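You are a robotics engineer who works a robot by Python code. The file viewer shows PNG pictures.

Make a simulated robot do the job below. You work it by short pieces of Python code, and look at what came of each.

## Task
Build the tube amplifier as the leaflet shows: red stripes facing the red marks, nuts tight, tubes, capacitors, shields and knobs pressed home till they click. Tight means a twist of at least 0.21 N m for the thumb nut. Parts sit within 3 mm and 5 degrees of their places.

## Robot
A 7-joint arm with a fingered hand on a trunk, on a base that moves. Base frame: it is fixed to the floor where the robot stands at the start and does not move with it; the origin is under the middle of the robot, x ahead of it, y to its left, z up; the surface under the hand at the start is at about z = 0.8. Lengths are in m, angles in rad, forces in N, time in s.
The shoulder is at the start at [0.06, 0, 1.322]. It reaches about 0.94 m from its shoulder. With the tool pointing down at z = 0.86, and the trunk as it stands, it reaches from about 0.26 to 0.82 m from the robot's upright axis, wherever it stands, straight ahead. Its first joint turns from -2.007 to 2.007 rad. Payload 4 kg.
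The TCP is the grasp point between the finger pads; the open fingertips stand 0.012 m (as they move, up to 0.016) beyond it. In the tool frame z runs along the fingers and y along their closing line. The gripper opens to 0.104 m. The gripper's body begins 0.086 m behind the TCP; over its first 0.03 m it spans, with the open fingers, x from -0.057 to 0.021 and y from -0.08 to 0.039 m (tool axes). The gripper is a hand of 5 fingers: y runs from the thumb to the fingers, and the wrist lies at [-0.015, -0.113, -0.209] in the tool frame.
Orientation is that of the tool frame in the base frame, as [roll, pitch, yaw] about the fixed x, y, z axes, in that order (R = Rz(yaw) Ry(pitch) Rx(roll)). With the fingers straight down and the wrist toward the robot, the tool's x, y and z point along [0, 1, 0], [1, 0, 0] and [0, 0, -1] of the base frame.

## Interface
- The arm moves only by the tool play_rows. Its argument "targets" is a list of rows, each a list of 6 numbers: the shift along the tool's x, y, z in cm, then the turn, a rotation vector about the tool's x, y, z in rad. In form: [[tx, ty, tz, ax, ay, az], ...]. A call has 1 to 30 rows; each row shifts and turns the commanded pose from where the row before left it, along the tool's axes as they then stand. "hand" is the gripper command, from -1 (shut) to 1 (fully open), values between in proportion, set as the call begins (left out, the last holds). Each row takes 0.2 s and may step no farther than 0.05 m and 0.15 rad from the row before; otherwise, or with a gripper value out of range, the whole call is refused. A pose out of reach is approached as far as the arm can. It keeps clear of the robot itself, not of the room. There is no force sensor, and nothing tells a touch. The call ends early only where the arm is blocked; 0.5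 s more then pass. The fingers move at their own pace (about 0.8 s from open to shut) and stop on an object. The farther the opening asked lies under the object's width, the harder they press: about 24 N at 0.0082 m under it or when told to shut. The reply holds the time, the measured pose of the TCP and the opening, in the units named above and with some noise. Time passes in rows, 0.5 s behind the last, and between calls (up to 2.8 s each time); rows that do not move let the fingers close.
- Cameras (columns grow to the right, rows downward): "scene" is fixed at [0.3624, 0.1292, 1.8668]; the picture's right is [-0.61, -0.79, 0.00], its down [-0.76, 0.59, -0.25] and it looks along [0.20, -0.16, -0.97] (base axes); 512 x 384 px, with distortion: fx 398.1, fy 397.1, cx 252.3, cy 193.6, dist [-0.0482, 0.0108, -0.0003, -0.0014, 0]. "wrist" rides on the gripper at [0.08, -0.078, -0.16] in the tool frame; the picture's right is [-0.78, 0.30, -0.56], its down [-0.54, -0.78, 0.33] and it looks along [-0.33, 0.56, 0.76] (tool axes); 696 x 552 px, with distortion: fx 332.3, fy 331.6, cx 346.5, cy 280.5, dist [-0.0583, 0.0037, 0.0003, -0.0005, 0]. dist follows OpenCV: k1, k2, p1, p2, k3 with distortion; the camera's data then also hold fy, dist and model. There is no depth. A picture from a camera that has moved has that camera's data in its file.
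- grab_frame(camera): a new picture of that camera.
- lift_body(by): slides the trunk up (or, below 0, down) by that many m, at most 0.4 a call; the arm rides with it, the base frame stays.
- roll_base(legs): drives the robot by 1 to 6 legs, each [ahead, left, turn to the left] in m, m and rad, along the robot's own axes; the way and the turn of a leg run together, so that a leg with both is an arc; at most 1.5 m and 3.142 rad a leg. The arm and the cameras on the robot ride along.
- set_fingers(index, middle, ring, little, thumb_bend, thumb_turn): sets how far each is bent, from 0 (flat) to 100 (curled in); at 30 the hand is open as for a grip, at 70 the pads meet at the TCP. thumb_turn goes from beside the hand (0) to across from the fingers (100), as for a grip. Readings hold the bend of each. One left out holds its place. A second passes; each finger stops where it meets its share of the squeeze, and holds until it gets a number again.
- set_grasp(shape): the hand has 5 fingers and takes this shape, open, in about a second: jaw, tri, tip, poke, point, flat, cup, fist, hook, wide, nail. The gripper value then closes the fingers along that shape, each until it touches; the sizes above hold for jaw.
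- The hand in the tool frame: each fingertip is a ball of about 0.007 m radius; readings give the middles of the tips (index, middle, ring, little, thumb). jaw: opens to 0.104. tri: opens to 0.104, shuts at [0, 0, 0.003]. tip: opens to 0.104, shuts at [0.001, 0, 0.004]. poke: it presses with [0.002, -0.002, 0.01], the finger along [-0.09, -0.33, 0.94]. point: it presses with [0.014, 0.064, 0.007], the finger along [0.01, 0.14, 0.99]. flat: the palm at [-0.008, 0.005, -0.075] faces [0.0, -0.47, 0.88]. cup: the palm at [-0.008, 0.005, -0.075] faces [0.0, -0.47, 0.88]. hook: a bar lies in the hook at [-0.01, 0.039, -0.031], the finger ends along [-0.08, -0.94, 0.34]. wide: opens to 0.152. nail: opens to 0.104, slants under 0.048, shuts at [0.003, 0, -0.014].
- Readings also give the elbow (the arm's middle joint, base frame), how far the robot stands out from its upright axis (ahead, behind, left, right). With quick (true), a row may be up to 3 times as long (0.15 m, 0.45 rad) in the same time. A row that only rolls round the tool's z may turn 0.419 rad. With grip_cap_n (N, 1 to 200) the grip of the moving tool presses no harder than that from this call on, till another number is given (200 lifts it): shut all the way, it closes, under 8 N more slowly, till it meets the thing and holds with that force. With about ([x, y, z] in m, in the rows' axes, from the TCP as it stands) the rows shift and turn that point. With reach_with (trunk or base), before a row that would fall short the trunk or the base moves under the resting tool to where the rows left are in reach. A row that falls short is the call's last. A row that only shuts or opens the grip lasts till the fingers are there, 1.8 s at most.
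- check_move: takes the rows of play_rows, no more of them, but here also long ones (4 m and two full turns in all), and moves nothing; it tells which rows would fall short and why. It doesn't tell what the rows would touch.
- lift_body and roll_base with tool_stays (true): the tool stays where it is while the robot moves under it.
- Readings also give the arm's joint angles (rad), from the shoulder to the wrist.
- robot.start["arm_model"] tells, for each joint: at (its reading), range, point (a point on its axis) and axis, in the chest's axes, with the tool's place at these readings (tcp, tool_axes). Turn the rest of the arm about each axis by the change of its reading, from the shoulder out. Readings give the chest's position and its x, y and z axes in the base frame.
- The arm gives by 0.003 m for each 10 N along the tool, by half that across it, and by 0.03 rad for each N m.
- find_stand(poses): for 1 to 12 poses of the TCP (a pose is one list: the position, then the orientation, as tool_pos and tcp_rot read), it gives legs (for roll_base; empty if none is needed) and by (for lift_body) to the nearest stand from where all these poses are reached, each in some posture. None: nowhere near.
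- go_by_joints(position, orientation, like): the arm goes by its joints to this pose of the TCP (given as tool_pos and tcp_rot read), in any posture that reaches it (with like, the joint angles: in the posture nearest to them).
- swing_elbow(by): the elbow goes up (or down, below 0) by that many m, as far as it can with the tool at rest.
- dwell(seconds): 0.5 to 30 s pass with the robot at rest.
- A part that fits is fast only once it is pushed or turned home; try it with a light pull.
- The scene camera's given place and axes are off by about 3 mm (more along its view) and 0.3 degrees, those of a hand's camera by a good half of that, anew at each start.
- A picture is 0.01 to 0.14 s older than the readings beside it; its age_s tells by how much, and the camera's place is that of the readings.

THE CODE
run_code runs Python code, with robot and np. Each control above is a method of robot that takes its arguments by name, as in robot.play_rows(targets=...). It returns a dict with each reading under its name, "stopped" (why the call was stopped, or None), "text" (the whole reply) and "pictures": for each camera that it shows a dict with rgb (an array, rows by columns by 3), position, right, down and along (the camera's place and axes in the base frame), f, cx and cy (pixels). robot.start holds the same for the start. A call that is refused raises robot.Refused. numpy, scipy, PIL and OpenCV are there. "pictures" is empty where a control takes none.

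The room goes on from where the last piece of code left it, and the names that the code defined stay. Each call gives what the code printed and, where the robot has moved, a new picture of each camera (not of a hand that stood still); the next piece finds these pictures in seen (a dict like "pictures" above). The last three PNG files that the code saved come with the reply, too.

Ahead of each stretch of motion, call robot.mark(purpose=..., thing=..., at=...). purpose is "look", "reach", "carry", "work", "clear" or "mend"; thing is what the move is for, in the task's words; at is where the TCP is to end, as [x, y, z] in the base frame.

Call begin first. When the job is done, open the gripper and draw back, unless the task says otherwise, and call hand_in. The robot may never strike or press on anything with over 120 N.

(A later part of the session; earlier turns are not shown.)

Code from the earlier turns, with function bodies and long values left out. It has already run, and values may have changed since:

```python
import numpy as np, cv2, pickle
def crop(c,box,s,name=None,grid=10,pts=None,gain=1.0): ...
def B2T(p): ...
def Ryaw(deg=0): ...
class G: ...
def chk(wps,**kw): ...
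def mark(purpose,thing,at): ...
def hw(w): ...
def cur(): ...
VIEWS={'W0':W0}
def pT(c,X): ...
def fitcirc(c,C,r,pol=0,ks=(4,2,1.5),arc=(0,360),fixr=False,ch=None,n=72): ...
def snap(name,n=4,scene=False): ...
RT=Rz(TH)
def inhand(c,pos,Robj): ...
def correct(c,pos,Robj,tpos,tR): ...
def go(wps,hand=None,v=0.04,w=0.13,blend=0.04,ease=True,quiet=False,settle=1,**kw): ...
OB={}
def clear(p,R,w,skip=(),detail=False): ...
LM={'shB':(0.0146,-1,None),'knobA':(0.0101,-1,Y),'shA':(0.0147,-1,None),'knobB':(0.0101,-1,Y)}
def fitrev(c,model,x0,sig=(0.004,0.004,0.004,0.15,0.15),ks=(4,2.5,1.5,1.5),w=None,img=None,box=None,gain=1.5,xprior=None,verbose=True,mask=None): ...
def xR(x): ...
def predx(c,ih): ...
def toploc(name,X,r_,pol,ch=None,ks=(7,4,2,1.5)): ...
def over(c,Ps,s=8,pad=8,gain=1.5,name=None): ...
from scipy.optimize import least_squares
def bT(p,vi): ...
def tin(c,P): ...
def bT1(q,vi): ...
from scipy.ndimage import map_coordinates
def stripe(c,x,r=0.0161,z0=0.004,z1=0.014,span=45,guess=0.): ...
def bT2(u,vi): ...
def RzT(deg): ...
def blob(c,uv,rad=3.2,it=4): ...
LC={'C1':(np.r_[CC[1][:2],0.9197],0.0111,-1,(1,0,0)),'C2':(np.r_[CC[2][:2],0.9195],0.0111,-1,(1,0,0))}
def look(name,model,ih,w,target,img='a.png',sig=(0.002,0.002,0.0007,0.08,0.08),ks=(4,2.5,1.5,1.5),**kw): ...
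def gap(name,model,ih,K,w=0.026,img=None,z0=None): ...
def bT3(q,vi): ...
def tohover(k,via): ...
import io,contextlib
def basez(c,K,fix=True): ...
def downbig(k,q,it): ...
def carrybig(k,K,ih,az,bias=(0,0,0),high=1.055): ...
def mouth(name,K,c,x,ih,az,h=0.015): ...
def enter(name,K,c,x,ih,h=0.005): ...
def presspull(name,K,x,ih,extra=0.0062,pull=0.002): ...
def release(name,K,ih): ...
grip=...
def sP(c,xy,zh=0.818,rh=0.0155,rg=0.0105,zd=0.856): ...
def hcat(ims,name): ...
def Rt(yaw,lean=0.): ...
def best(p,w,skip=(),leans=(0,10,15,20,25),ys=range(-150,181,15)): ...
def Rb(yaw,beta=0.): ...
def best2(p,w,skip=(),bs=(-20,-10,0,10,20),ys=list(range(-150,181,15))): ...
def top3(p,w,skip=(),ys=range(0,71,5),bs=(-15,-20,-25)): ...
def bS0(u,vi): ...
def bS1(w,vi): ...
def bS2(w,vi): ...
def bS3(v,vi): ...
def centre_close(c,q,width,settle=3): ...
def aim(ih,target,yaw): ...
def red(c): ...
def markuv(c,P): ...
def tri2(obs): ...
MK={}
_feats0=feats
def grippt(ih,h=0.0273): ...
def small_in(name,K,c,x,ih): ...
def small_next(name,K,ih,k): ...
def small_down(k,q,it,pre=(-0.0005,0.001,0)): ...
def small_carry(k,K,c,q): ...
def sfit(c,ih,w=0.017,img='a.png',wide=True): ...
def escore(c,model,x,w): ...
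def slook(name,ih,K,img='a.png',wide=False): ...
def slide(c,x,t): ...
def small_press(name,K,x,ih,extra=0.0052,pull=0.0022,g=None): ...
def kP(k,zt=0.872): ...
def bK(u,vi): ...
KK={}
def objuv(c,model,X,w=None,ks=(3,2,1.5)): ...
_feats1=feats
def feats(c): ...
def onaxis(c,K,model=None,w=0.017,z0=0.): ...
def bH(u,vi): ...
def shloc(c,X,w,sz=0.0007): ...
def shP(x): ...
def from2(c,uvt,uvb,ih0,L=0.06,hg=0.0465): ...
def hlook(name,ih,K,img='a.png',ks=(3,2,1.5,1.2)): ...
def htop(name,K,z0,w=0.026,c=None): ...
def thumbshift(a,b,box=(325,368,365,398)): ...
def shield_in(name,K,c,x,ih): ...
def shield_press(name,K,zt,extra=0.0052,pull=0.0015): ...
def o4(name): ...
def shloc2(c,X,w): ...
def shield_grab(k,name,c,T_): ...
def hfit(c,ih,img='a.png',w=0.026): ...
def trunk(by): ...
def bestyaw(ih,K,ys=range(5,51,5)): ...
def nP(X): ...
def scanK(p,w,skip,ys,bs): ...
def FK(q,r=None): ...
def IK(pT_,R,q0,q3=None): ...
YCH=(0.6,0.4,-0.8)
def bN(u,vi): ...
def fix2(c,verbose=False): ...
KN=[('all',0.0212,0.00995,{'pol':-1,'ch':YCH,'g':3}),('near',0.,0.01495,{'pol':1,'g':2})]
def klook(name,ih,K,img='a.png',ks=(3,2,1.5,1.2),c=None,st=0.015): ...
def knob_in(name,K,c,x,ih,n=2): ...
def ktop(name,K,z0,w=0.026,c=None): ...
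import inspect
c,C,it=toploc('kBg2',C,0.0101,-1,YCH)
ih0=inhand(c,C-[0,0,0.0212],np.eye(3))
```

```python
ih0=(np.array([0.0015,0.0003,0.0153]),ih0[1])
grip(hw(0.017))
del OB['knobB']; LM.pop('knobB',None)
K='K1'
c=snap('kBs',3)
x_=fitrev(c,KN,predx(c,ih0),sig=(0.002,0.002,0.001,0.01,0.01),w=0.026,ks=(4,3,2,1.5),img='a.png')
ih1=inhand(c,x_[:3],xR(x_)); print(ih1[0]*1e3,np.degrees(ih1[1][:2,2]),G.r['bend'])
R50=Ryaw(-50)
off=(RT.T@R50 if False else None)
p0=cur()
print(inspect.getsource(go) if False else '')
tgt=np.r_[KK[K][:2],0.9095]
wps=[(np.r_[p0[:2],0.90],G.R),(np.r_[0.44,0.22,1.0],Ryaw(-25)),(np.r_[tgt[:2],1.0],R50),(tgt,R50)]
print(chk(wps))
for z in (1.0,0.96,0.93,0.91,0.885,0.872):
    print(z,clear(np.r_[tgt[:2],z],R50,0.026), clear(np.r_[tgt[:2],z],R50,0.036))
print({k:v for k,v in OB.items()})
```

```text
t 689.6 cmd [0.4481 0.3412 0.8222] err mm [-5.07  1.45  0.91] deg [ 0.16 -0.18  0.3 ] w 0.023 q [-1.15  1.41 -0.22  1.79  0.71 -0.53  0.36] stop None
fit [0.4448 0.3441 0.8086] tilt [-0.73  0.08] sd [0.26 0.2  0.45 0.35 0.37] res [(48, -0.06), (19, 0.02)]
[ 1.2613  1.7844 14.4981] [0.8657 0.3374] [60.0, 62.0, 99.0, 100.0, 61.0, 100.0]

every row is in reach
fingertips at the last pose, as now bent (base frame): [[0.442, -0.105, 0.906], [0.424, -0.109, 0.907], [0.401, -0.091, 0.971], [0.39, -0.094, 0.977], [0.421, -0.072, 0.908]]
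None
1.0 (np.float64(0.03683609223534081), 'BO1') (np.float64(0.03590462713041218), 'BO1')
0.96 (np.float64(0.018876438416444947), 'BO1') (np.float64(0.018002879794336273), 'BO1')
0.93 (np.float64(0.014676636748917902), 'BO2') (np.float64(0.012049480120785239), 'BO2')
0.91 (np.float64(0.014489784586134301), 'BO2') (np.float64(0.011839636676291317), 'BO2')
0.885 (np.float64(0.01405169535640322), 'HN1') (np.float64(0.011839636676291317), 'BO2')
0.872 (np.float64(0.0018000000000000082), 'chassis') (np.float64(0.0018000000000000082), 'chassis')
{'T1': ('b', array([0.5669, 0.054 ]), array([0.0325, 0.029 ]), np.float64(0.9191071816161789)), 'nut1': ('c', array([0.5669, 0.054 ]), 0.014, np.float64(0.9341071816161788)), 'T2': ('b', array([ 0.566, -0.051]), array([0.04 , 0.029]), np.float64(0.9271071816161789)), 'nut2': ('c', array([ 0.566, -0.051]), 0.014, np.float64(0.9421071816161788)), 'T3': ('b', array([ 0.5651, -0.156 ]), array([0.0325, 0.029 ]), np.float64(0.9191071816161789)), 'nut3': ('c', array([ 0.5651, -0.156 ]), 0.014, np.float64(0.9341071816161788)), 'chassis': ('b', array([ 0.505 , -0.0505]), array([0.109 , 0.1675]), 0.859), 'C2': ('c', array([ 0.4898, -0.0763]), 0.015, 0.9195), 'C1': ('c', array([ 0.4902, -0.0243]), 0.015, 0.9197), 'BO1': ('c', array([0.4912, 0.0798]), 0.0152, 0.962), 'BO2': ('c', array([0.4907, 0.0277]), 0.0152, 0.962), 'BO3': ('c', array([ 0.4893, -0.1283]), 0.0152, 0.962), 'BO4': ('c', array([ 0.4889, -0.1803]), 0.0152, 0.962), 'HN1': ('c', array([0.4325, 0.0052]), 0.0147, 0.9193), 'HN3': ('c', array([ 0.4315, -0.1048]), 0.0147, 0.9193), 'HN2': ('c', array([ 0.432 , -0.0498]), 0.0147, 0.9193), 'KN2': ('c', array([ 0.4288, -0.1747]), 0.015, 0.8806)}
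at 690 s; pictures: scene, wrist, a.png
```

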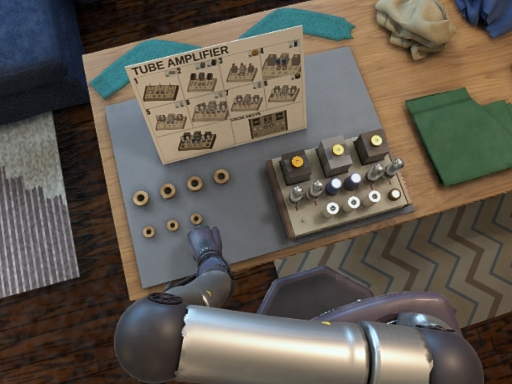

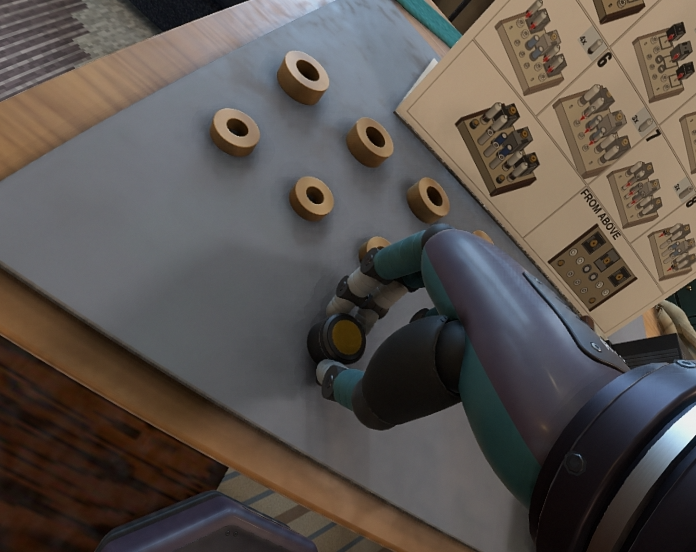

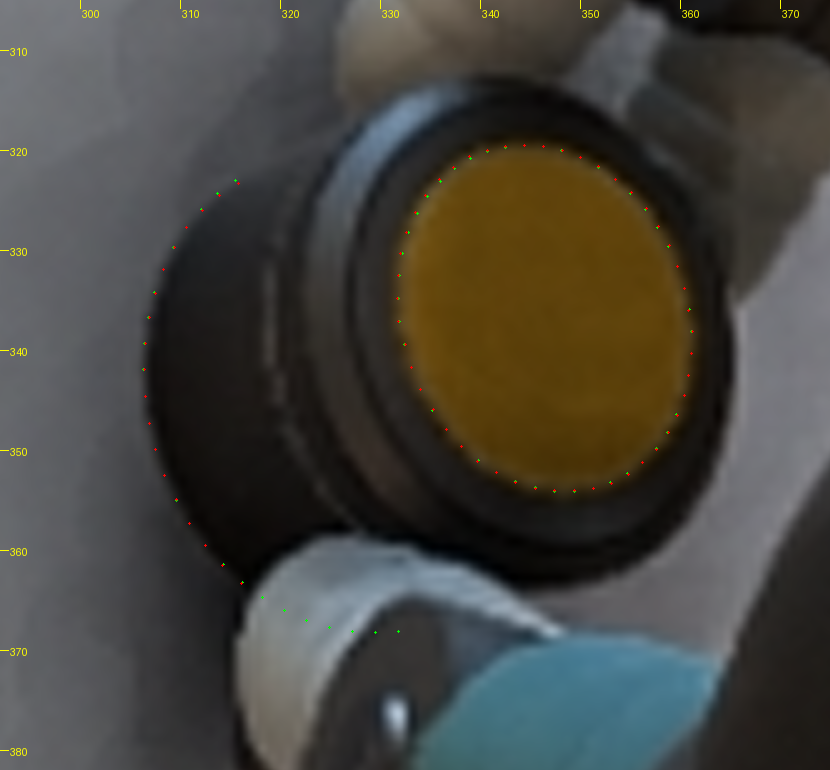

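```python
off=(RT.T@R50@ih1[0])
print(off)
tgt=np.r_[KK[K][:2]-off[:2],0.894+ih1[0][2]]
mark('carry','knob',tgt)
wps=[(np.r_[p0[:2],0.89],None),(np.r_[0.435,0.22,0.99],Ryaw(-28)),(np.r_[tgt[:2],0.985],R50),(tgt,R50)]
# clearance along the way
for a,b in zip(wps[1:-1],wps[2:]):
    for s in np.linspace(0,1,5):
        print(round(s,2),clear(a[0]*(1-s)+b[0]*s,Ryaw(-28-22*s) if a is wps[1] else R50,0.026))
```

```text
[ 0.0021 -0.0006 -0.0145]
0.0 (np.float64(0.108078465006339), 'BO1')
0.25 (np.float64(0.07630068133203308), 'BO1')
0.5 (np.float64(0.05040632286537805), 'BO1')
0.75 (np.float64(0.030591624662825043), 'BO1')
1.0 (np.float64(0.028149436827408066), 'BO1')
0.0 (np.float64(0.028149436827408066), 'BO1')
0.25 (np.float64(0.02172013124469004), 'BO1')
0.5 (np.float64(0.018538956034552127), 'BO1')
0.75 (np.float64(0.016481004649551365), 'BO2')
1.0 (np.float64(0.016243887729727173), 'BO1')
at 690 s; pictures: none, as the robot has not moved
```

```python
go(wps,settle=3,blend=0.035)
c,x,ih=klook('kBn',(ih1[0],ih1[1]),K)
```

```text
t 693.9 cmd [0.429  0.0758 0.9085] err mm [-1.06  0.57  2.17] deg [-0.05 -0.11  0.31] w 0.0237 q [-0.77  1.21 -0.27  2.23  0.9  -0.5   0.7 ] stop None
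fix n 4 rms 0.02 true-cmd mm [ 0.36 -0.91  0.66] [-0.02 -0.23 -1.4 ]
C2 K1
fit [0.4313 0.0748 0.8946] tilt [-0.64  0.81] sd [0.14 0.21 0.26 0.38 0.4 ] res [(48, 0.06), (19, -0.0)]
in hand [ 1.46  1.24 14.61] was [ 1.26  1.78 14.5 ] axis [1.2 0.2] | bottom z 0.8946 off [ 0.21 -0.42] [61.0, 63.0, 100.0, 100.0, 61.0, 100.0]
at 694 s; pictures: scene, wrist, a.png
```

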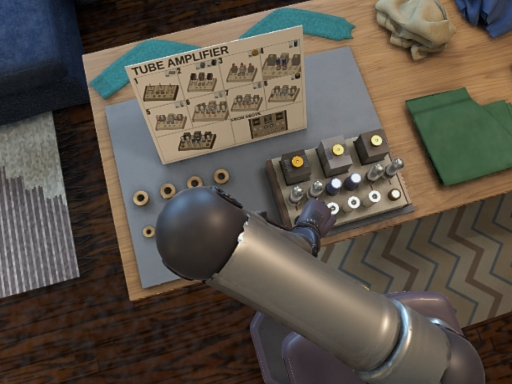

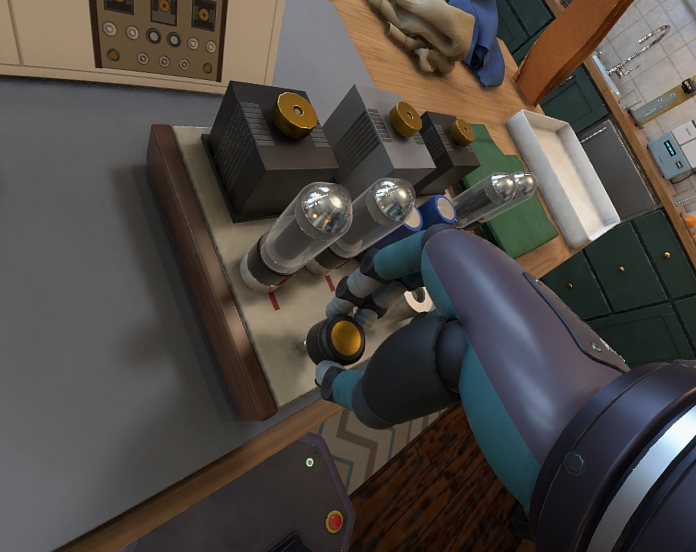

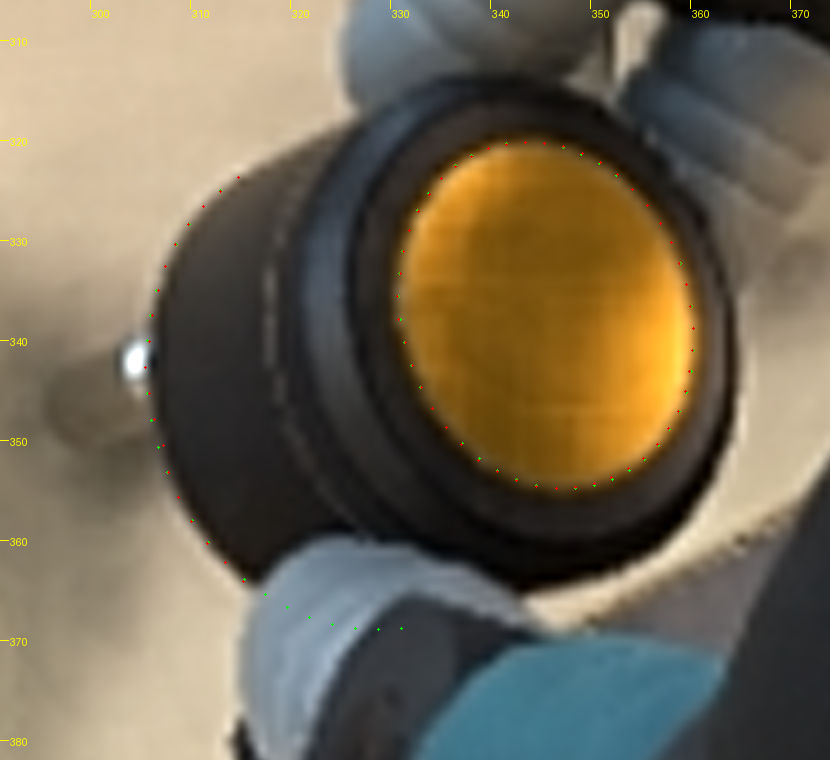

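```python
pts=[]
for k in ('O1','O2'): pts.append(pT(c,MK[k])[0])
th=np.linspace(0,2*np.pi,24,endpoint=False)
for z in (0.8593,0.8725):
    pts+=list(pT(c,np.c_[KK['K1'][0]+0.003*np.cos(th),KK['K1'][1]+0.003*np.sin(th),np.full(24,z)]))
crop(c,(255,265,350,365),9,'a.png',pts=np.array(pts))
pts=[]
for k in ('C1','C2'):
    P=LC[k][0];pts+=list(pT(c,P+np.c_[0.0111*np.cos(th),0.0111*np.sin(th),np.zeros(24)]))
P=LC['H1'][0];pts+=list(pT(c,P+np.c_[0.0144*np.cos(th),0.0144*np.sin(th),np.zeros(24)]))
crop(c,(380,180,470,325),6,'b.png',pts=np.array(pts))
```

```text
at 694 s; pictures: a.png, b.png
```

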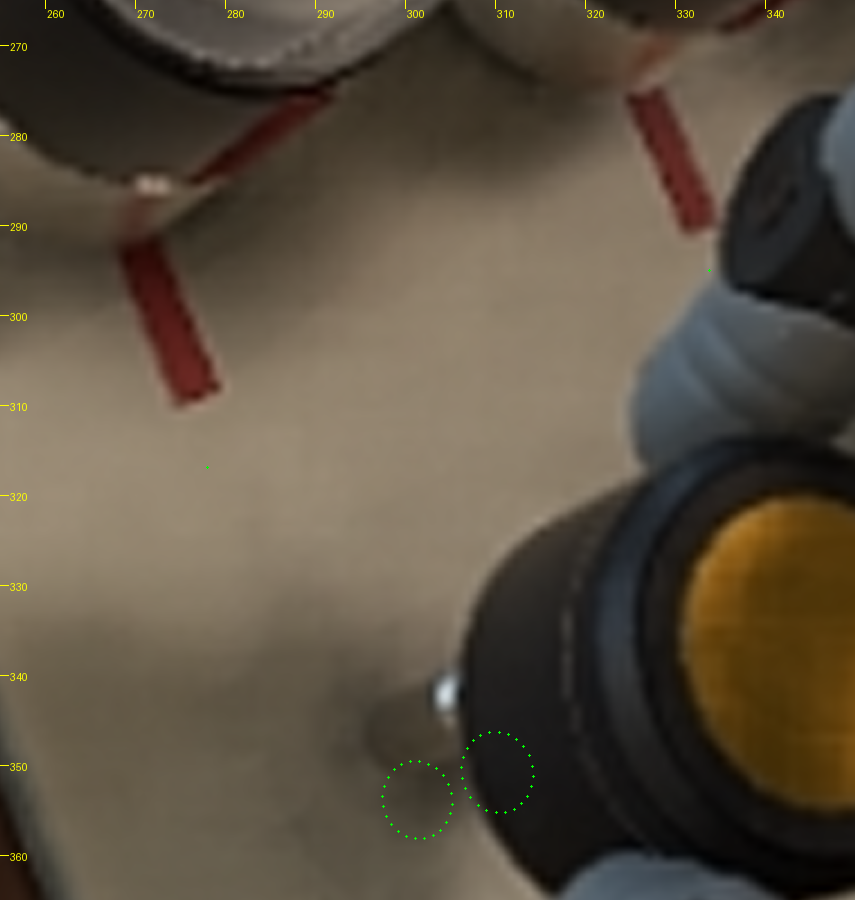

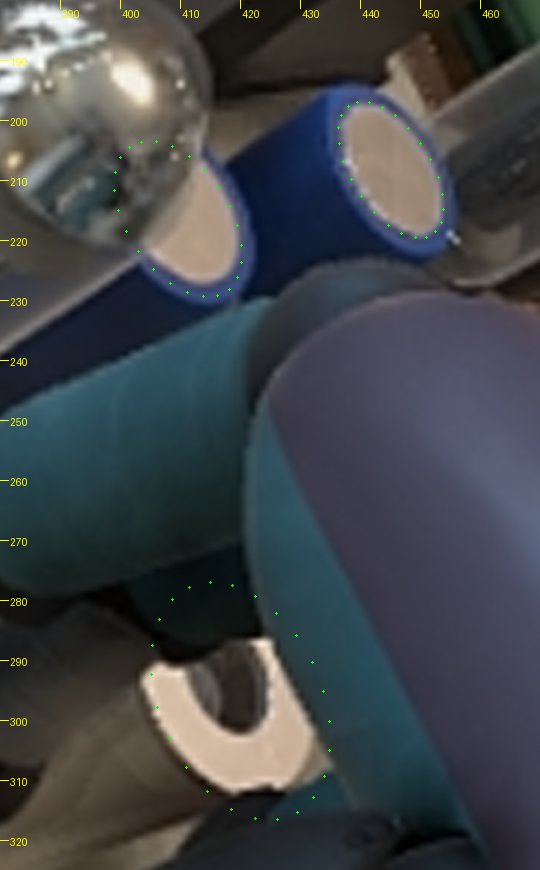

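```python
G.shafts=[]
raw=VIEWS['kBn']
for k in ('O1','O2'): print(k,pT(raw,MK[k])[0],markuv(raw,MK[k]))
print('K1',pT(raw,KK['K1'])[0])
c=fix2(raw)
def ovl(c):
    pts=[]
    for k in ('O1','O2'): pts.append(pT(c,MK[k])[0])
    for z in (0.8593,0.8725):
        pts+=list(pT(c,np.c_[KK['K1'][0]+0.003*np.cos(th),KK['K1'][1]+0.003*np.sin(th),np.full(24,z)]))
    crop(c,(255,265,350,365),9,'a.png',pts=np.array(pts))
    pts=[]
    for k in ('C1','C2'):
        P=LC[k][0];pts+=list(pT(c,P+np.c_[0.0111*np.cos(th),0.0111*np.sin(th),np.zeros(24)]))
    P=LC['H1'][0];pts+=list(pT(c,P+np.c_[0.0144*np.cos(th),0.0144*np.sin(th),np.zeros(24)]))
    crop(c,(380,180,470,325),6,'b.png',pts=np.array(pts))
ovl(c)
```

```text
O1 [279.3007 314.1495] [277.0512 309.2013]
O2 [335.1028 294.5757] [332.9838 290.3826]
K1 [301.3511 351.383 ]
fix n 6 rms 0.02 true-cmd mm [-4.92  0.67  2.71] [-0.06 -0.08  0.33]
C2 mO1 mO2
at 694 s; pictures: a.png, b.png
```

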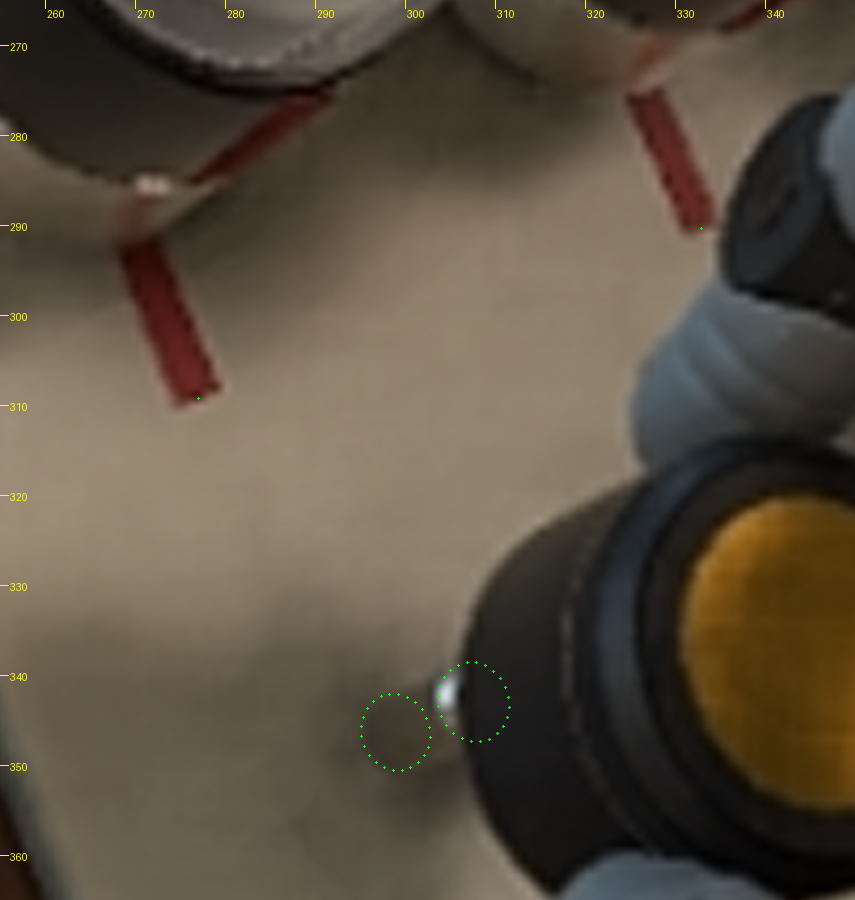

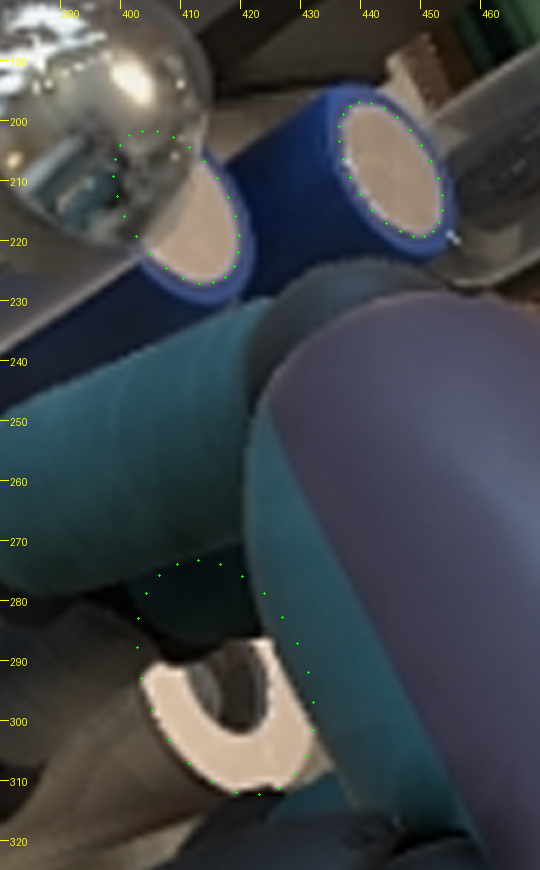

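```python
def feats(c):
    fe,nm=_feats0(c)
    for k in ('O1','O2'):
        P=MK[k];uv0=pT(c,P)[0]
        if not(15<uv0[0]<680 and 15<uv0[1]<537): continue
        uv=markuv(c,P)
        if uv is not None and np.linalg.norm(uv-uv0)<8: fe+=[(P,uv)]*2;nm+=['m'+k]*2
    return fe,nm
c=fix2(raw)
c,x,ih=klook('kBn',(ih1[0],ih1[1]),K,c=c)
p_,R_=correct(c,x[:3],xR(np.r_[x[:3],0.5*x[3:]]),np.r_[KK[K][:2],0.876],np.eye(3))
print(p_,cur())
mark('carry','knob',p_)
q=cur()
go([(np.r_[p_[:2],q[2]-0.008],R_),(p_,R_)],v=0.008,blend=0.004,settle=2)
c,x,ih=klook('kBm',ih,K)
ovl2=None
```

```text
fix n 6 rms 0.02 true-cmd mm [-4.92  0.67  2.71] [-0.06 -0.08  0.33]
C2 mO1 mO2
fit [0.426  0.0764 0.8966] tilt [-0.72  0.94] sd [0.14 0.21 0.26 0.38 0.4 ] res [(48, 0.06), (19, -0.0)]
in hand [ 1.46  1.24 14.61] was [ 1.26  1.78 14.5 ] axis [1.2 0.2] | bottom z 0.8966 off [-5.1   1.21] [61.0, 63.0, 100.0, 100.0, 61.0, 100.0]
[0.434  0.0745 0.8879] [0.429  0.0758 0.9085]
t 695.4 cmd [0.434  0.0745 0.8879] err mm [-1.98  0.53  1.04] deg [ 0.07 -0.1   0.21] w 0.0237 q [-0.75  1.28 -0.26  2.18  0.87 -0.52  0.74] stop None
fix n 4 rms 0.01 true-cmd mm [-3.61  0.4   1.42] [ 0.06 -0.06  0.22]
C2 mO1
fit [0.4322 0.0747 0.8746] tilt [-0.68  0.95] sd [0.17 0.21 0.26 0.38 0.48] res [(48, 0.07), (18, 0.09)]
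in hand [ 1.09  1.36 14.79] was [ 1.46  1.24 14.61] axis [1.8 0.1] | bottom z 0.8746 off [ 1.12 -0.55] [61.0, 63.0, 100.0, 100.0, 61.0, 100.0]
at 695 s; pictures: scene, wrist, a.png
```

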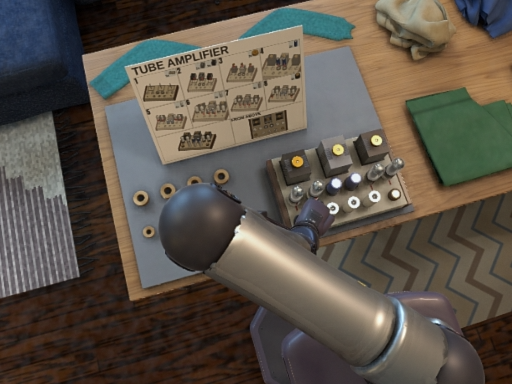

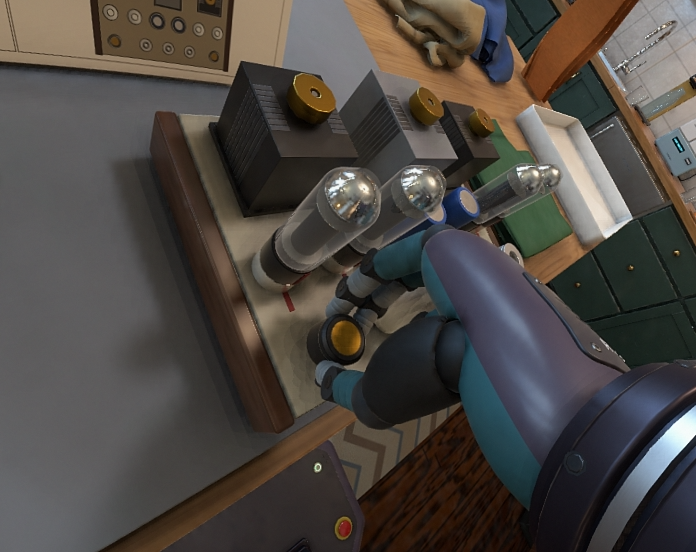

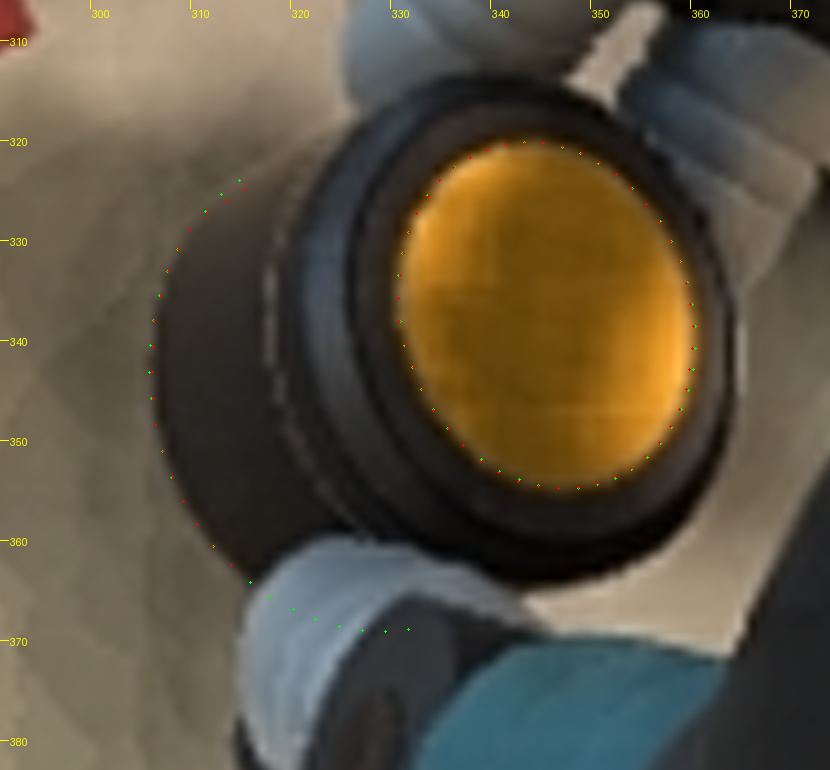

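```python
cA=fix2(VIEWS['kBn']); cB=fix2(VIEWS['kBm'])
for k in ('nut1','nut2','nut3'):
    P=np.r_[OB[k][1],OB[k][3]]
    print(k,pT(cA,P)[0],pT(cB,P)[0])
P=np.r_[OB['nut1'][1],OB['nut1'][3]]
ring_=lambda P,r_:P+np.c_[r_*np.cos(th),r_*np.sin(th),np.zeros(24)]
crop(cA,(260,80,335,150),10,'a.png',pts=pT(cA,ring_(P,0.014)))
crop(cB,(275,60,350,130),10,'b.png',pts=pT(cB,ring_(P,0.014)))
```

```text
fix n 6 rms 0.02 true-cmd mm [-4.92  0.67  2.71] [-0.06 -0.08  0.33]
C2 mO1 mO2
fix n 4 rms 0.01 true-cmd mm [-3.61  0.4   1.42] [ 0.06 -0.06  0.22]
C2 mO1
nut1 [297.862  110.0154] [315.      92.4892]
nut2 [409.3914 115.032 ] [430.6818 101.3985]
nut3 [465.5693 129.5666] [485.6353 119.3082]
at 695 s; pictures: a.png, b.png
```

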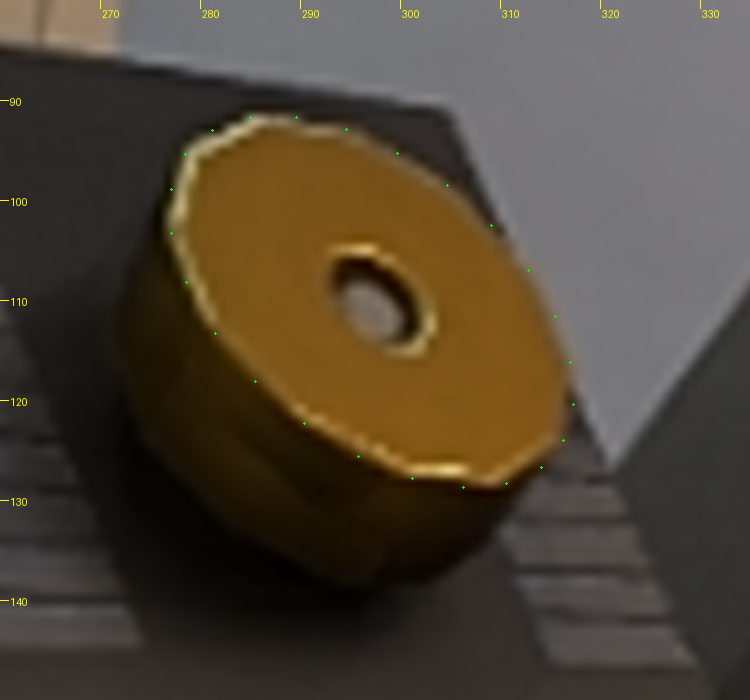

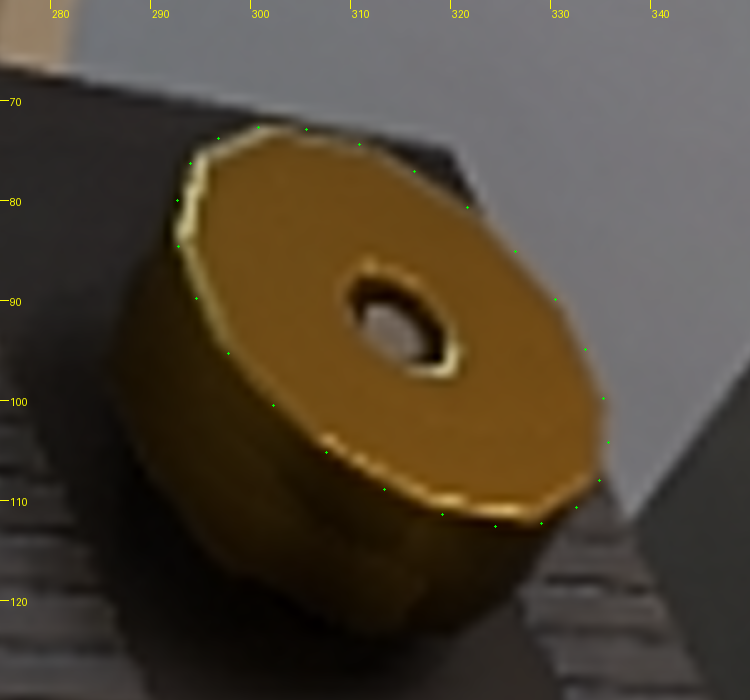

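```python
for k,n_ in (('nut1','N1'),('nut2','N2')):
    P=np.r_[OB[k][1],OB[k][3]]
    fa=fitcirc(cA,P,0.0137,-1,ks=(3,2,1.5));fb=fitcirc(cB,P,0.0137,-1,ks=(3,2,1.5))
    print(k,P,fa['C'],fa['r'],fa['n'],fb['C'],fb['r'],fb['n'])
    if k=='nut1' and np.linalg.norm(fa['C']-fb['C'])<0.0006: LC[n_]=(fa['C'],fa['r'],-1,None)
c=fix2(VIEWS['kBm'])
c,x,ih=klook('kBm',ih,K,c=c)
c,x,ih=knob_in('kB',K,c,x,ih)
```

```text
nut1 [0.5669 0.054  0.9341] [0.5672 0.0541 0.9341] 0.013870746295376532 59 [0.5672 0.0541 0.9341] 0.013766569559322265 47
nut2 [ 0.566  -0.051   0.9421] [ 0.5665 -0.0507  0.9421] 0.014318776765497475 44 [ 0.5666 -0.0506  0.9421] 0.014497077595746286 42
fix n 4 rms 0.01 true-cmd mm [-3.61  0.4   1.42] [ 0.06 -0.06  0.22]
C2 mO1
fit [0.4321 0.0746 0.8744] tilt [-0.73  1.09] sd [0.17 0.2  0.26 0.38 0.47] res [(48, 0.07), (18, 0.06)]
in hand [ 0.98  1.41 14.93] was [ 1.09  1.36 14.79] axis [2.  0.2] | bottom z 0.8744 off [ 1.07 -0.65] [61.0, 63.0, 100.0, 100.0, 61.0, 100.0]
fix n 4 rms 0.01 true-cmd mm [-3.58 -0.71  1.98] [ 0.13 -0.1   0.2 ]
C2 mO1
fit [0.4311 0.0741 0.8749] tilt [-0.25  0.52] sd [0.17 0.2  0.26 0.38 0.47] res [(48, 0.04), (18, 0.0)]
in hand [ 0.94  1.43 15.01] was [ 0.98  1.41 14.93] axis [2.  0.2] | bottom z 0.8749 off [ 0.03 -1.13] [61.0, 63.0, 100.0, 100.0, 61.0, 100.0]
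fix n 4 rms 0.01 true-cmd mm [-4.42 -1.09  0.85] [-0.04  0.11  0.22]
C2 mO1
fit [0.4302 0.0748 0.8733] tilt [-0.33  0.51] sd [0.17 0.2  0.26 0.38 0.48] res [(48, 0.02), (18, 0.02)]
in hand [ 0.9   1.45 15.07] was [ 0.94  1.43 15.01] axis [2.  0.2] | bottom z 0.8733 off [-0.9  -0.46] [61.0, 63.0, 100.0, 100.0, 61.0, 100.0]
not centred
at 697 s; pictures: scene, wrist, a.png
```

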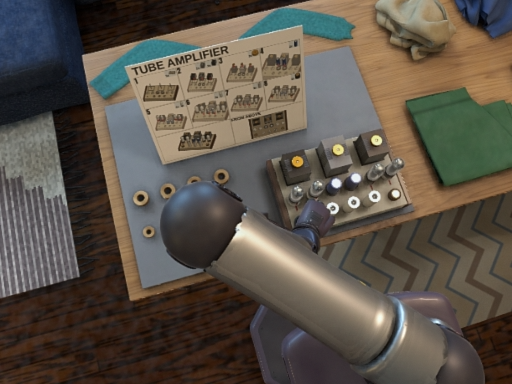

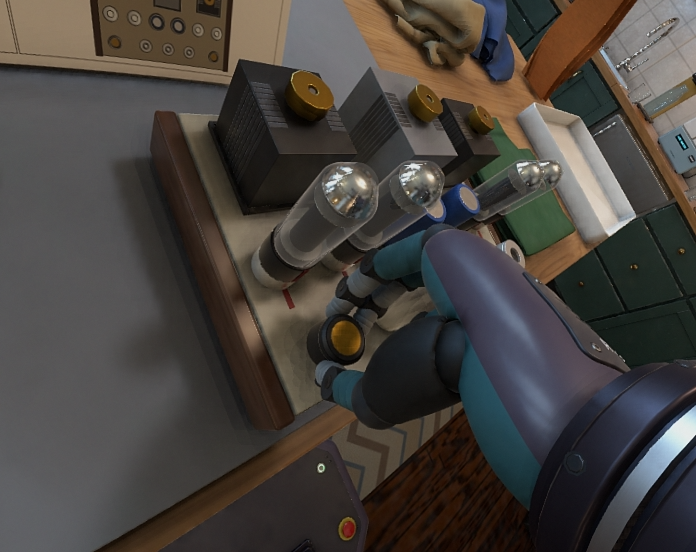

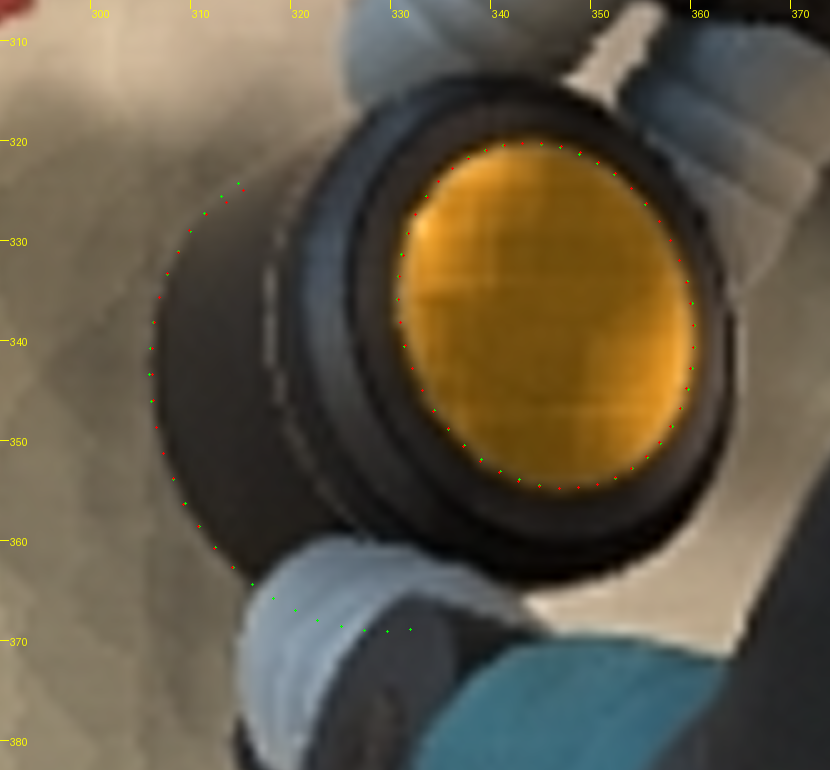

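```python
LC.pop('N1',None)
def patchuv(c,P,ref=cA,h=0.017,n=61):
    """track a horizontal patch at P from the reference view"""
    g=np.linspace(-h,h,n);A,B=np.meshgrid(g,g);m=(A**2+B**2<0.0125**2)
    Q=np.c_[A[m],B[m],np.zeros(m.sum())]+P
    def S(cc,Q):
        uv=pT(cc,Q);im=np.asarray(cc['rgb'],float)
        v=np.concatenate([map_coordinates(im[...,k],[uv[:,1],uv[:,0]],order=1) for k in range(3)]);return v
    Q=np.c_[A.ravel(),B.ravel(),np.zeros(n*n)][(A**2+B**2<0.0155**2).ravel()]+P
    a=S(ref,Q);a=(a-a.mean())/a.std()
    def f(d):
        b=S(c,Q+np.r_[d,0]);return (b-b.mean())/b.std()-a
    best=min(((np.sum(f(np.array([i,j])*1e-3)**2),i,j) for i in range(-5,6) for j in range(-5,6)))
    o=least_squares(lambda d:f(d*1e-3),np.array(best[1:],float)+0.01,loss='soft_l1',f_scale=0.3,diff_step=None,x_scale=1.0)
    return pT(c,P+np.r_[o.x*1e-3,0])[0],np.sqrt(np.mean(o.fun**2))
NP={'N1':np.array([0.5672,0.0541,0.9341]),'N2':np.array([0.5665,-0.0507,0.9421])}
_featsK=feats
def feats(c):
    fe,nm=_featsK(c)
    for k,P in NP.items():
        uv,e=patchuv(c,P)
        if e<0.45: fe+=[(P,uv)]*2;nm+=[k]*2
    return fe,nm
print([k for k in VIEWS if k.startswith('kB')])
ihf=(np.array([0.0012,0.0013,0.0148]),ih1[1])
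for nm in ('kBm','kBc0','kBc1'):
    c=fix2(VIEWS[nm]); c,x,ih=klook(nm,ihf,K,c=c)
```

```text
['kBh', 'kBg', 'kBg2', 'kBg3', 'kBs', 'kBn', 'kBm', 'kBc0', 'kBc1']
fix n 8 rms 0.03 true-cmd mm [-3.63  0.38  1.32] [ 0.03 -0.11  0.23]
C2 mO1 N1 N2
fit [0.4322 0.0746 0.8743] tilt [-0.62  0.85] sd [0.17 0.21 0.26 0.38 0.48] res [(48, 0.04), (18, 0.1)]
in hand [ 1.04  1.43 14.95] was [ 1.2  1.3 14.8] axis [1.7 0.1] | bottom z 0.8743 off [ 1.13 -0.66] [61.0, 63.0, 100.0, 100.0, 61.0, 100.0]
fix n 8 rms 0.06 true-cmd mm [-3.59 -0.83  1.73] [ 0.06 -0.14  0.24]
C2 mO1 N1 N2
fit [0.4312 0.074  0.8748] tilt [-0.2   0.26] sd [0.17 0.2  0.26 0.38 0.48] res [(48, 0.03), (18, 0.07)]
in hand [ 1.05  1.41 14.93] was [ 1.2  1.3 14.8] axis [1.7 0.2] | bottom z 0.8748 off [ 0.11 -1.18] [61.0, 63.0, 100.0, 100.0, 61.0, 100.0]
fix n 8 rms 0.09 true-cmd mm [-4.45 -1.08  0.92] [-0.02  0.08  0.27]
C2 mO1 N1 N2
fit [0.4302 0.0749 0.8735] tilt [-0.21  0.26] sd [0.17 0.2  0.26 0.38 0.49] res [(48, 0.02), (18, 0.11)]
in hand [ 1.04  1.41 14.93] was [ 1.2  1.3 14.8] axis [1.8 0.1] | bottom z 0.8735 off [-0.84 -0.33] [61.0, 63.0, 100.0, 100.0, 61.0, 100.0]
at 697 s; pictures: a.png
```

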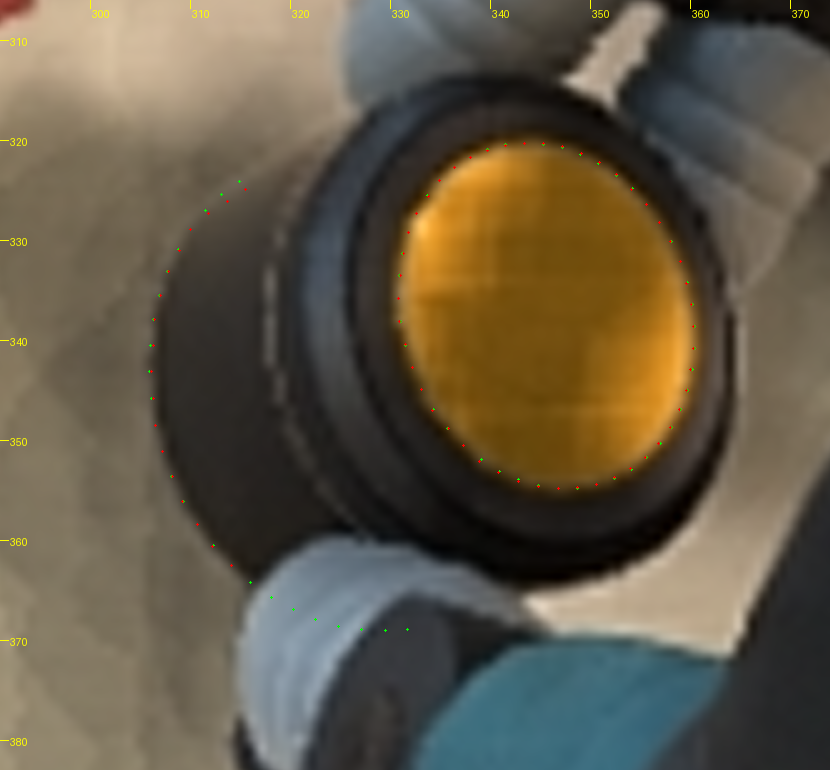

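```python
e=x[:2]-KK[K][:2];q=cur()
mark('work','knob',np.r_[q[:2],0.874])
p1=q-np.r_[0.85*e,0.0003];p2=q-np.r_[0.85*e,x[2]-0.8685]
go([(p1,None),(p2,None)],v=0.002,blend=0.0003,settle=0,ease=False)
c,x,ih=klook('kBe',ihf,K)
```

```text
t 698.4 cmd [0.4334 0.0764 0.8825] err mm [-1.68 -1.15  0.62] deg [-0.06  0.23  0.1 ] w 0.0234 q [-0.74  1.3  -0.24  2.17  0.86 -0.54  0.77] stop None
fix n 8 rms 0.07 true-cmd mm [-3.99 -0.14  2.3 ] [-0.02  0.11  0.23]
C2 mO1 N1 N2
fit [0.431  0.075  0.8699] tilt [-0.16  0.69] sd [0.18 0.2  0.26 0.37 0.51] res [(48, -0.01), (18, 0.17)]
in hand [ 0.01  1.97 14.88] was [ 1.2  1.3 14.8] axis [2.1 0.4] | bottom z 0.8699 off [-0.09 -0.2 ] [61.0, 62.0, 100.0, 100.0, 62.0, 100.0]
at 698 s; pictures: scene, wrist, a.png
```

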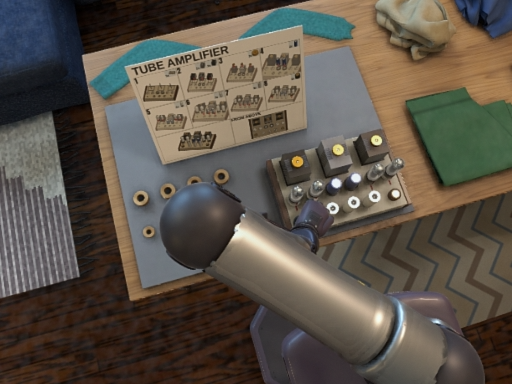

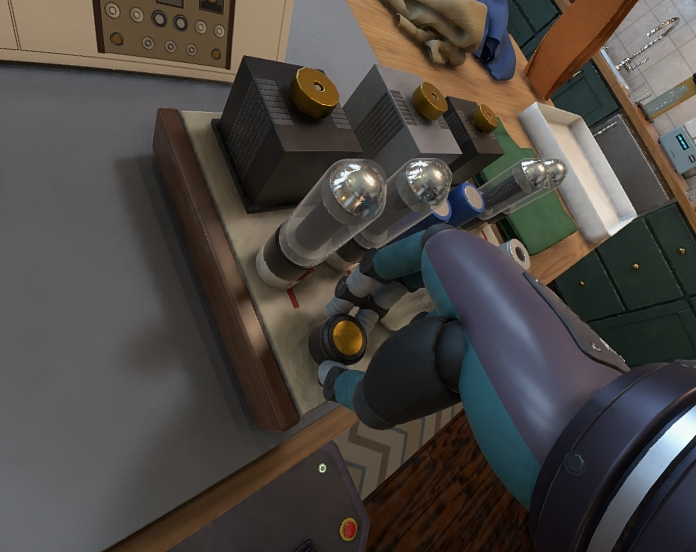

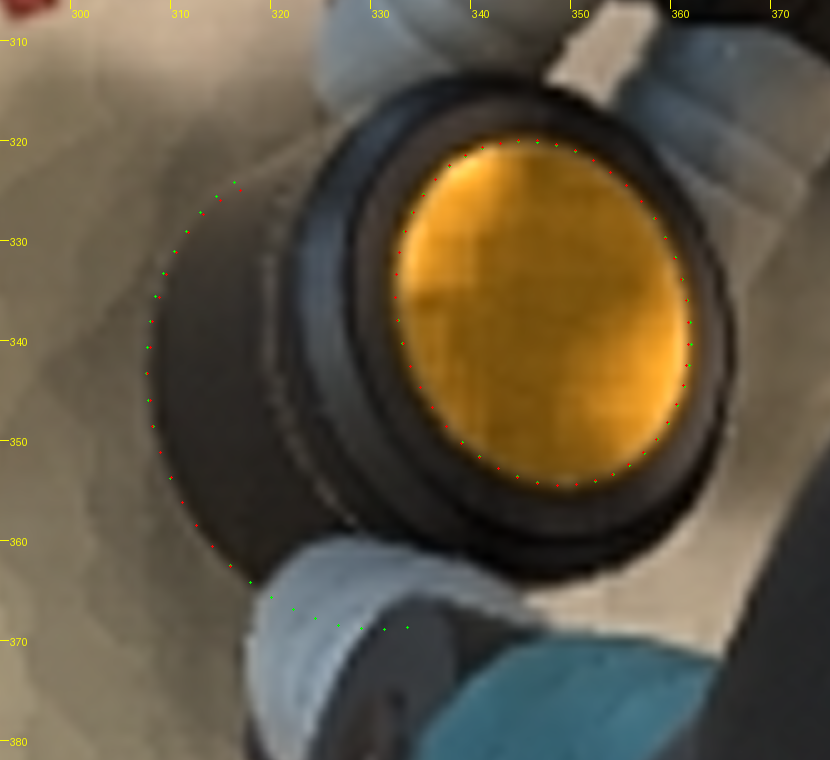

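```python
d=B2T(G.R@np.array([-0.0009,0.0005,0]));d[2]=0
print(d)
c,z0,tz=ktop('kBe',K,x[2]+0.0212,c=c)
q=cur()
go([(q+0.8*d-[0,0,0.004],None),(q+0.8*d-[0,0,0.0105],None)],v=0.003,blend=0.001,settle=0,ease=False)
c,z0,tz=ktop('kBp0',K,0.882)
```

```text
[-0.0004 -0.001   0.    ]
top z 0.8912 side -0.20 n 48 | cmd z 0.8825 tool z 0.8848 give 2.30 top-tool 6.47 lat [-4.  -0.1]
t 699.9 cmd [0.4331 0.0757 0.872 ] err mm [-2.87 -1.05  2.26] deg [-0.04  0.09  0.2 ] w 0.0248 q [-0.74  1.33 -0.23  2.15  0.85 -0.56  0.78] stop None
top z 0.8813 side 0.51 n 48 | cmd z 0.8720 tool z 0.8744 give 2.41 top-tool 6.89 lat [-4.5 -0. ]
at 700 s; pictures: scene, wrist
```

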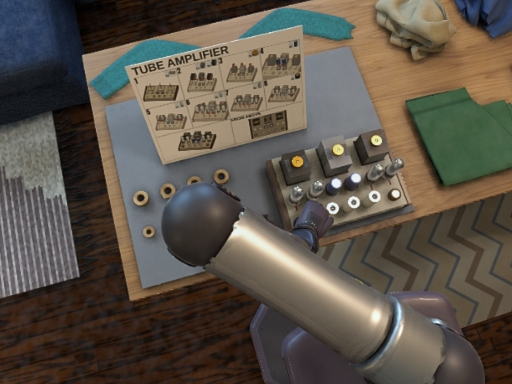

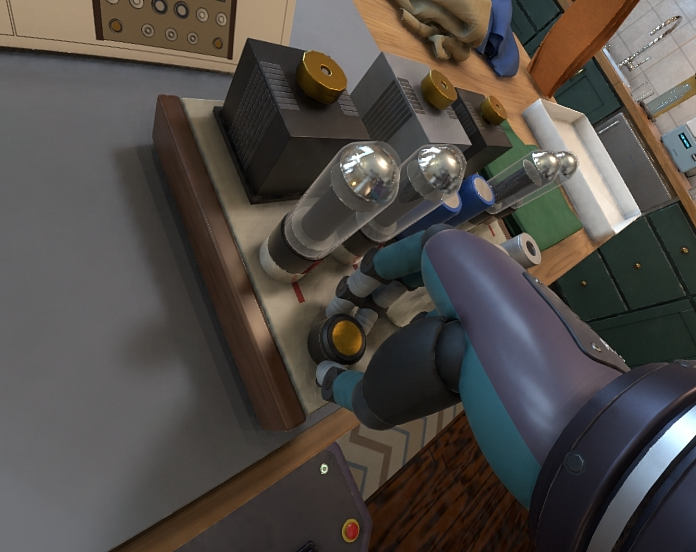

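```python
go([(cur()-[0,0,0.0045],None)],v=0.002,settle=0,ease=False)
c,z0,tz=ktop('kBp1',K,0.8806)
print(G.r['bend'])
```

```text
t 700.9 cmd [0.4331 0.0757 0.8675] err mm [-2.37 -0.87  4.76] deg [-0.2   0.02  0.11] w 0.023 q [-0.74  1.34 -0.24  2.14  0.86 -0.55  0.78] stop None
top z 0.8804 side -0.04 n 48 | cmd z 0.8675 tool z 0.8726 give 5.12 top-tool 7.77 lat [-4.  -0.4]
[61.0, 63.0, 100.0, 100.0, 62.0, 100.0]
at 701 s; pictures: scene, wrist
```

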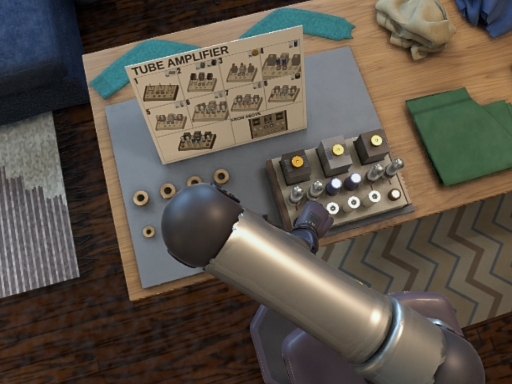

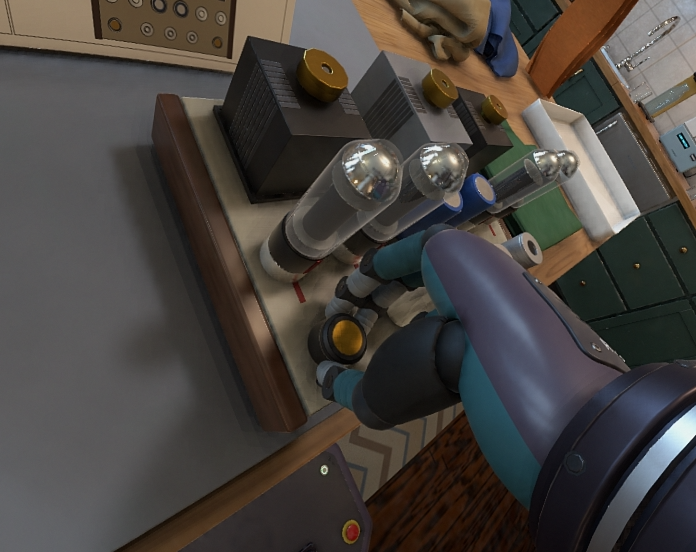

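```python
_featsN=feats;feats=_feats1
for nm in ('kAn','kAc0','kAe','kAp0','kAp1','kAp2','kAu','kAu2','kAr'):
    with contextlib.redirect_stdout(io.StringIO()):
        cc=fix2(VIEWS[nm])
    print(nm,'cmd z %.4f'%B2T(cc['cmd'][0])[2],'tool z %.4f'%B2T(cc['tool'][0])[2],'give %.2f'%(B2T(cc['tool'][0]-cc['cmd'][0])[2]*1e3),end=' | ')
    if nm not in('kAn','kAc0','kAe'):
        with contextlib.redirect_stdout(io.StringIO()): _,zz,_=ktop(nm,'K2',0.882,c=cc)
        print('top %.4f'%zz)
    else: print()
feats=_featsN
```

```text
kAn cmd z 0.8902 tool z 0.8924 give 2.17 | 
kAc0 cmd z 0.8892 tool z 0.8912 give 2.01 | 
kAe cmd z 0.8835 tool z 0.8850 give 1.45 | 
kAp0 cmd z 0.8775 tool z 0.8793 give 1.79 | top 0.8836
kAp1 cmd z 0.8735 tool z 0.8765 give 3.00 | top 0.8810
kAp2 cmd z 0.8700 tool z 0.8748 give 4.81 | top 0.8807
kAu cmd z 0.8760 tool z 0.8762 give 0.13 | top 0.8807
kAu2 cmd z 0.8765 tool z 0.8764 give -0.09 | top 0.8806
kAr cmd z 0.8765 tool z 0.8779 give 1.38 | top 0.8806
at 701 s; pictures: none, as the robot has not moved
```

```python
mark('work','knob',np.r_[cur()[:2],tz+0.0017])
go([(np.r_[cur()[:2],tz+0.0017],None)],v=0.002,settle=1,ease=False)
c,z1,tz1=ktop('kBu',K,0.8806)
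```

```text
t 702.5 cmd [0.4331 0.0757 0.8743] err mm [-2.25 -1.   -0.51] deg [0.1  0.13 0.3 ] w 0.0227 q [-0.73  1.33 -0.23  2.15  0.85 -0.56  0.78] stop None
top z 0.8805 side 0.06 n 48 | cmd z 0.8743 tool z 0.8748 give 0.49 top-tool 5.68 lat [-4.1  0.1]
at 703 s; pictures: scene, wrist
```

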